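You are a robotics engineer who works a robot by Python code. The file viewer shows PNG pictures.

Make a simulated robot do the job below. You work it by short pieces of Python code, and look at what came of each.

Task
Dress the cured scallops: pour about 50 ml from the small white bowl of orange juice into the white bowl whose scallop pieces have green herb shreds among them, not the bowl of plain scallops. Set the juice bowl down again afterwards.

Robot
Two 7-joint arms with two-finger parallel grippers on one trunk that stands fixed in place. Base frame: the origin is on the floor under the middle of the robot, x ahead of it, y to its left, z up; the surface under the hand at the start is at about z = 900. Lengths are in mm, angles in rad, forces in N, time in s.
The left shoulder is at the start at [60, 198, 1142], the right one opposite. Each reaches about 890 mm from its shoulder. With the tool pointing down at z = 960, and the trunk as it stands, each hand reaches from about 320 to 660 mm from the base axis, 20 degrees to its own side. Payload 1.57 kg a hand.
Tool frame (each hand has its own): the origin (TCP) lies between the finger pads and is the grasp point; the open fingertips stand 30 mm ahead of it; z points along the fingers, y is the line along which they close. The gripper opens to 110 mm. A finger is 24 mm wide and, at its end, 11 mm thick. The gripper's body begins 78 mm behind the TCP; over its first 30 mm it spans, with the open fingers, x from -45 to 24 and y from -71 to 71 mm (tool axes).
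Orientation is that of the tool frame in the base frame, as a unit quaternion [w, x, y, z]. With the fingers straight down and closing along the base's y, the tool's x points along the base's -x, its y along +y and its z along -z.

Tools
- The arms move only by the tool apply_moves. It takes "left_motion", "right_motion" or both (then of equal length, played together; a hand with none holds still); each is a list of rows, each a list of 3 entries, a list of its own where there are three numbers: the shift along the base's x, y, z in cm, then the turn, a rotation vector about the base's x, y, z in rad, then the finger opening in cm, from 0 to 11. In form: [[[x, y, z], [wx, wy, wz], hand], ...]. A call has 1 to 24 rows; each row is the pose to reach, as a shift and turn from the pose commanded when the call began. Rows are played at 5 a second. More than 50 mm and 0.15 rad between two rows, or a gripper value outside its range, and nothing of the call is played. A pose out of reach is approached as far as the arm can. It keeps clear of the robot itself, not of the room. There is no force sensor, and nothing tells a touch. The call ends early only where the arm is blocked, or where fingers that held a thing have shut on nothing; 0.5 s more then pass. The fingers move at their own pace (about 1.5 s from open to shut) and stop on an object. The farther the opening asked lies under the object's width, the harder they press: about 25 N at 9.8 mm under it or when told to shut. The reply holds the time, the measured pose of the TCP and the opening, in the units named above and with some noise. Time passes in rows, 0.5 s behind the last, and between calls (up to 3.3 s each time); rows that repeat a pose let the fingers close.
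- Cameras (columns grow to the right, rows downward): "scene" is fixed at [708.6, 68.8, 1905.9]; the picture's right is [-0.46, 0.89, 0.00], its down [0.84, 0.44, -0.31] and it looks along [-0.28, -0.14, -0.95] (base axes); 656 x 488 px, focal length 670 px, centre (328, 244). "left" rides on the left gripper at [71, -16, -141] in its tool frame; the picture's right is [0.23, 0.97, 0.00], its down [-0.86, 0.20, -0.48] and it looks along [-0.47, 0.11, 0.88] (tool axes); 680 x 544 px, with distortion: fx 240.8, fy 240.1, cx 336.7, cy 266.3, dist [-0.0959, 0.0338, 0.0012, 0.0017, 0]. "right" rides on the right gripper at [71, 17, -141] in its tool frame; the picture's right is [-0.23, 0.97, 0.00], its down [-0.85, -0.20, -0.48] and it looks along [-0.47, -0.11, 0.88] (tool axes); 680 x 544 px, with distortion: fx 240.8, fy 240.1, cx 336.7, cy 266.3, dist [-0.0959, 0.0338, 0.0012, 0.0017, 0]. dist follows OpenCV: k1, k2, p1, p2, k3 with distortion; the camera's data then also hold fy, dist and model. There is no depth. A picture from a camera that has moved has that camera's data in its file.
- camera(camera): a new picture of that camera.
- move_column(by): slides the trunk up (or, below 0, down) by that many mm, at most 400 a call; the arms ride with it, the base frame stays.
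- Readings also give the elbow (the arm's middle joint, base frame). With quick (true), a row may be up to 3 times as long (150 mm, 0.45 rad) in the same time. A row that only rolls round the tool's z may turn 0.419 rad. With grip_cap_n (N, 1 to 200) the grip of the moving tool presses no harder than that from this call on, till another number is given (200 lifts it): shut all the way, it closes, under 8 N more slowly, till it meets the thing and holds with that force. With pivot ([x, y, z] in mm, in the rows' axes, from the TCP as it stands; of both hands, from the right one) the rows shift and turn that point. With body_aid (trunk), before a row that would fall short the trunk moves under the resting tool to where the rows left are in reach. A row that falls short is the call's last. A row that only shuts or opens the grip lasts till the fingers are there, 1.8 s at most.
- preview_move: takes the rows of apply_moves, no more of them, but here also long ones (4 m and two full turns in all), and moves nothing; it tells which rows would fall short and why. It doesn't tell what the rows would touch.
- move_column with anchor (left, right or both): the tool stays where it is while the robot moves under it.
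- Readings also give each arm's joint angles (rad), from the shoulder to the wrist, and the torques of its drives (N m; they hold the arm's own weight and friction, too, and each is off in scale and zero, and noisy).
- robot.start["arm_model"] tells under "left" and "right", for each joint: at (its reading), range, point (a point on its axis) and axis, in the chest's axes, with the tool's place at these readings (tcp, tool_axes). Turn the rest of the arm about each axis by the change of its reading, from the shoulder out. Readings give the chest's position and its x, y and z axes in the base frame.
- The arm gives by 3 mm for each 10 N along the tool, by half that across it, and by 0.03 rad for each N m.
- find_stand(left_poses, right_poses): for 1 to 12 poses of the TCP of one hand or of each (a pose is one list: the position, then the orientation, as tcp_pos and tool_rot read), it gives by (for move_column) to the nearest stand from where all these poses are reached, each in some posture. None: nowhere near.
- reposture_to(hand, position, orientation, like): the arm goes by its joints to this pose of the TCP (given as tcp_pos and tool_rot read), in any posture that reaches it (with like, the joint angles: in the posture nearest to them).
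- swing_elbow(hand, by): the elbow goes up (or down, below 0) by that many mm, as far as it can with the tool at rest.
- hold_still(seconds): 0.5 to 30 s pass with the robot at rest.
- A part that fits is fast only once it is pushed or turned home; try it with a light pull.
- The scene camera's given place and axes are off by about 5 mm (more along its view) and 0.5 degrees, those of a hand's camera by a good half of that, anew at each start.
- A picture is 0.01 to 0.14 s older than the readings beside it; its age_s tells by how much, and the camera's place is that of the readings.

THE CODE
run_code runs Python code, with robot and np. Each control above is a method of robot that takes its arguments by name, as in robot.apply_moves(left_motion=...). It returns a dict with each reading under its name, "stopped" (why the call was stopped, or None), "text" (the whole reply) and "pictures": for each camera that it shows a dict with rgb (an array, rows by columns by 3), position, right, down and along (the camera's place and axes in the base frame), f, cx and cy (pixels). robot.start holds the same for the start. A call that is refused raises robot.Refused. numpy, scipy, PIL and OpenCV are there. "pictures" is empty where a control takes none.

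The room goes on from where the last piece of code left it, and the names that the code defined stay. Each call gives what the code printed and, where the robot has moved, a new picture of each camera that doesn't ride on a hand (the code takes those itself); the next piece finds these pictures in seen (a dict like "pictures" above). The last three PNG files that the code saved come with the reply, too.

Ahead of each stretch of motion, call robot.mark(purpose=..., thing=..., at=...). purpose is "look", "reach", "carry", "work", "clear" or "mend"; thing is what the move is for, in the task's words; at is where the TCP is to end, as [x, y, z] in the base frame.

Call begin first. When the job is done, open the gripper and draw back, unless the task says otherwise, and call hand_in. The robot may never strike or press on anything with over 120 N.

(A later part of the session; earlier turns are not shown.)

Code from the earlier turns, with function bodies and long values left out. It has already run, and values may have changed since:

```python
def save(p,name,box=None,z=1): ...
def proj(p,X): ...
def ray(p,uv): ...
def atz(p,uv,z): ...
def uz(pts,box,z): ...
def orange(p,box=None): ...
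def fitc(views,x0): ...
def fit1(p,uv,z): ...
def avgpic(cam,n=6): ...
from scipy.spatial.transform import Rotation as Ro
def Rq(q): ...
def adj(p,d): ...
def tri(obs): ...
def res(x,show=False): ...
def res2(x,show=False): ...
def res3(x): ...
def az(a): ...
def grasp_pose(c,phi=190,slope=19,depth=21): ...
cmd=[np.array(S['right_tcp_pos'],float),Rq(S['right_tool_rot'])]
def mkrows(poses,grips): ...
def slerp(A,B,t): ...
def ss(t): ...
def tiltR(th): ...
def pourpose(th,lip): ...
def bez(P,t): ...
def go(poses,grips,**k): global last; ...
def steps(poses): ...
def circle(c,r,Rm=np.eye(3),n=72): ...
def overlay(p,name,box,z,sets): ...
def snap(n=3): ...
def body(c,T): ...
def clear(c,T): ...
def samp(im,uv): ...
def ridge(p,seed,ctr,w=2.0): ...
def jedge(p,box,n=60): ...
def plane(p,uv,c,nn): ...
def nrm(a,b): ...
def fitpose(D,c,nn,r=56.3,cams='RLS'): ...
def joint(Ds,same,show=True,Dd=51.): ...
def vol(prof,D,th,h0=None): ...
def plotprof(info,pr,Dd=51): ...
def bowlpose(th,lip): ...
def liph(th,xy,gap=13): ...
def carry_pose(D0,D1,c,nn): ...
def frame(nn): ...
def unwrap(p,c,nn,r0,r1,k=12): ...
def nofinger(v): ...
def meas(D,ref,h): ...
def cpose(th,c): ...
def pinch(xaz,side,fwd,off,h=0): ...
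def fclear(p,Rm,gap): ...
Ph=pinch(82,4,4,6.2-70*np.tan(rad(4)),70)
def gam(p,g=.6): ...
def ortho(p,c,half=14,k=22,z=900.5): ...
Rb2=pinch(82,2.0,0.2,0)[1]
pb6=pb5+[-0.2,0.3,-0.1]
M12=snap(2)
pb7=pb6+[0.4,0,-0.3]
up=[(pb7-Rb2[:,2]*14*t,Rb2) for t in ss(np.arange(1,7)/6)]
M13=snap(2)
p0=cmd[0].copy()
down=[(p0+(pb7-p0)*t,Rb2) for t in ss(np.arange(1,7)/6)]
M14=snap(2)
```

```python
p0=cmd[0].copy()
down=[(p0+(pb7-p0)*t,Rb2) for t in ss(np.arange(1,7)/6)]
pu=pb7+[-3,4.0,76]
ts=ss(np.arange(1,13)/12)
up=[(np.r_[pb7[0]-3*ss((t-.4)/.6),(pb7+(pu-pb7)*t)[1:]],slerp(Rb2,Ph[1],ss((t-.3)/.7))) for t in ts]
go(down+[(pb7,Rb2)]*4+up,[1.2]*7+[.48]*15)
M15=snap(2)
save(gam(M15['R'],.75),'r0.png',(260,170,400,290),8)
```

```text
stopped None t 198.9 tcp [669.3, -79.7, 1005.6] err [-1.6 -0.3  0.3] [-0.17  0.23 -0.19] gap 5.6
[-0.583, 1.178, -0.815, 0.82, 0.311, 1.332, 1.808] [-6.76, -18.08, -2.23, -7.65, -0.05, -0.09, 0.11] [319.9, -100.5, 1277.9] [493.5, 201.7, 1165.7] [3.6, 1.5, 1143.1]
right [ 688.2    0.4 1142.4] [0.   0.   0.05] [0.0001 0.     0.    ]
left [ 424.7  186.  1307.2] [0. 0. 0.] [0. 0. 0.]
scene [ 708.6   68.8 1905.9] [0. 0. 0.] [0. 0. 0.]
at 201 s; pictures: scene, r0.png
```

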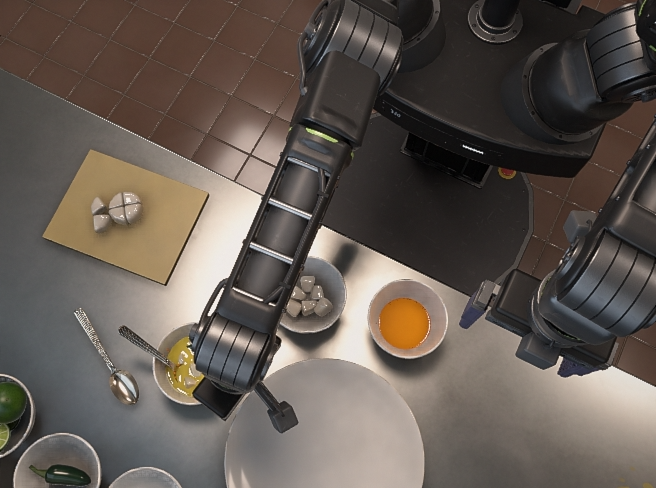

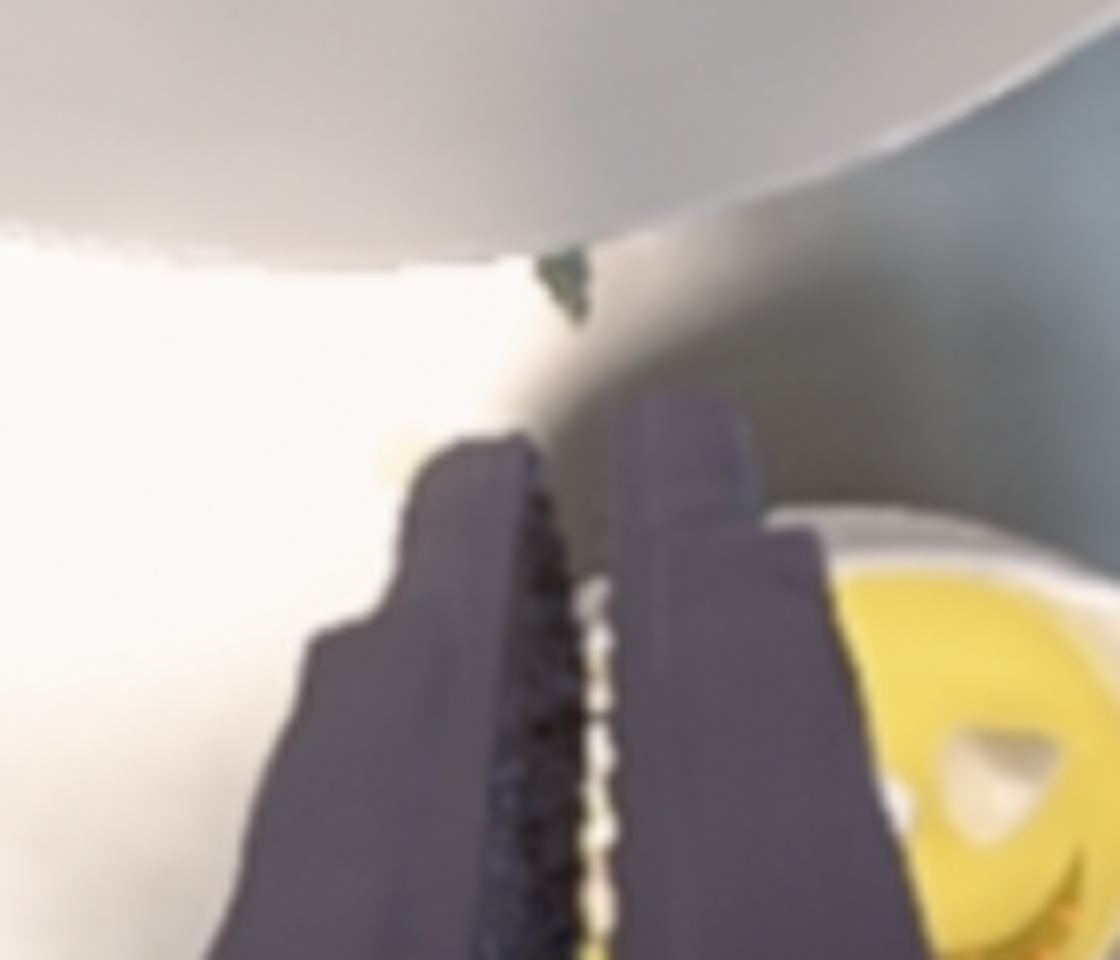

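```python
p0,R0_=cmd[0].copy(),cmd[1].copy();pe=np.array([470,-150,1110.]);Re=Ro.from_rotvec([0,-.12,0]).as_matrix()@R0_
N=10;ts=ss(np.arange(1,N+1)/N)
poses=[(bez([p0,p0+[-50,0,65],pe],t),slerp(R0_,Re,t)) for t in ts];gr=1.2+9.8*ts
pv=robot.preview_move(right_motion=mkrows(poses,gr))['text'];print(pv,steps(poses))
if 'every row' in pv:
    robot.mark(purpose='clear',thing='bowl of scallops with herb shreds',at=pe.tolist())
    go(poses,gr)
    F2=snap(2);save(F2['S'],'s0.png',(100,230,480,440),4)
```

```text
every row is in reach (np.float64(38.17609395944916), 0.01776)
stopped None t 206.7 tcp [467.7, -152.7, 1111.1] err [-2.3 -2.7  1.1] [0.31 0.07 0.01] gap 107.6
[-1.487, 0.379, -1.33, 1.939, -0.096, 1.005, 1.925] [-2.84, -1.9, 0.42, -8.42, -0.01, -0.16, 0.06] [102.7, -183.8, 1446.5] [493.6, 201.5, 1165.7] [1.8, 0.6, 1141.7]
right [ 470.6  -72.5 1250. ] [0.05 0.   0.05] [0.0003 0.0001 0.0001]
left [ 424.6  185.5 1307.3] [0.05 0.   0.  ] [0. 0. 0.]
scene [ 708.6   68.8 1905.9] [0. 0. 0.] [0. 0. 0.]
at 208 s; pictures: scene, s0.png
```

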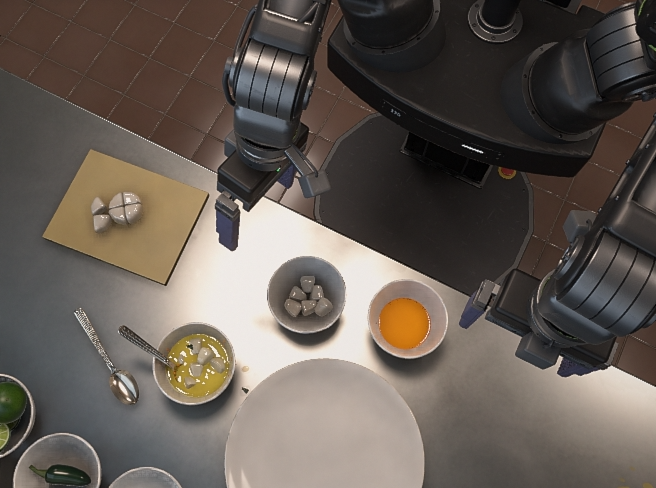

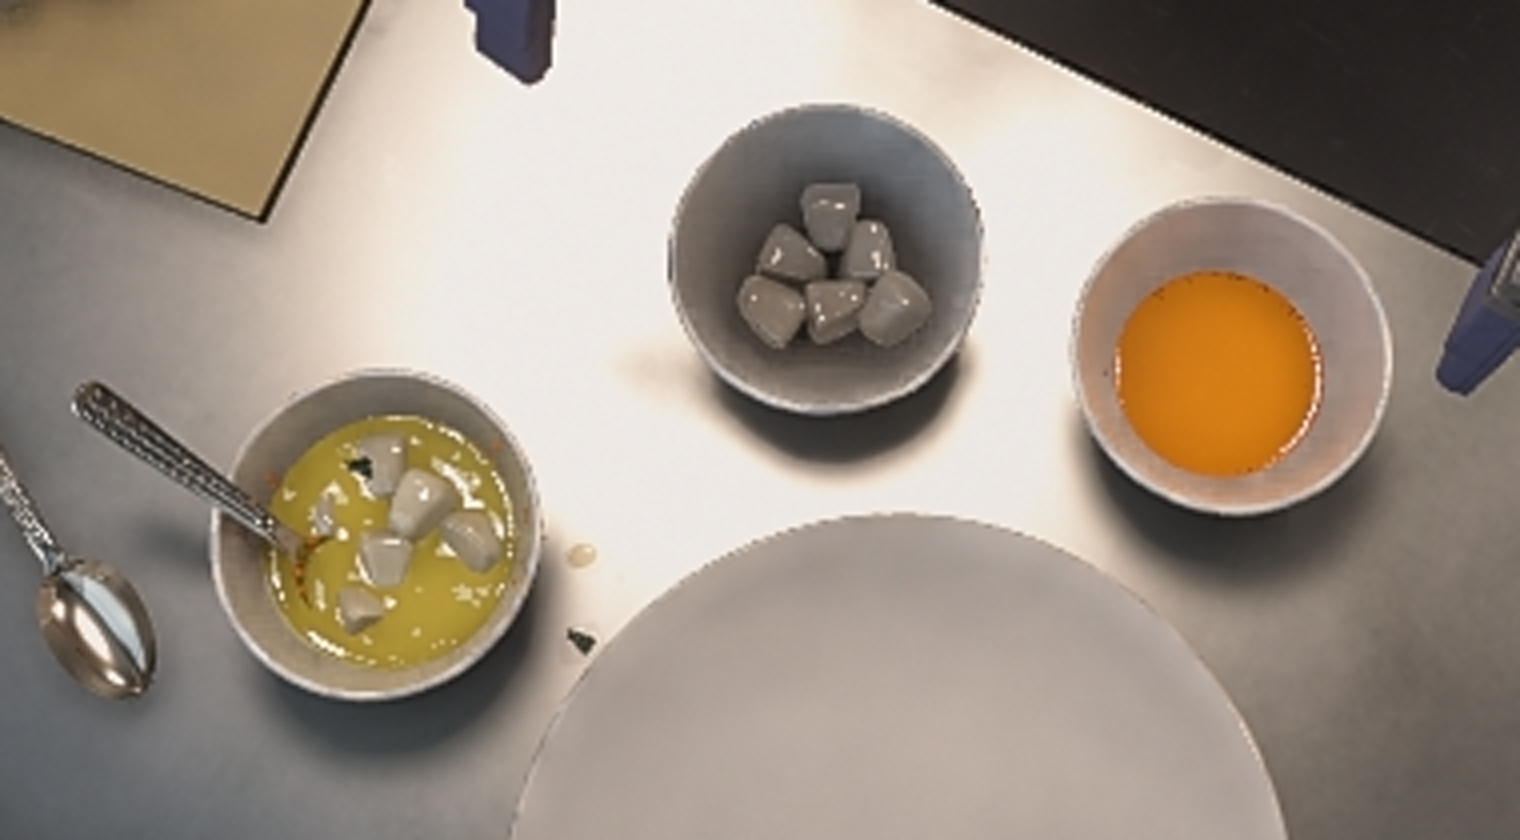

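Request:
hand_in()

```text
Handed in.
```

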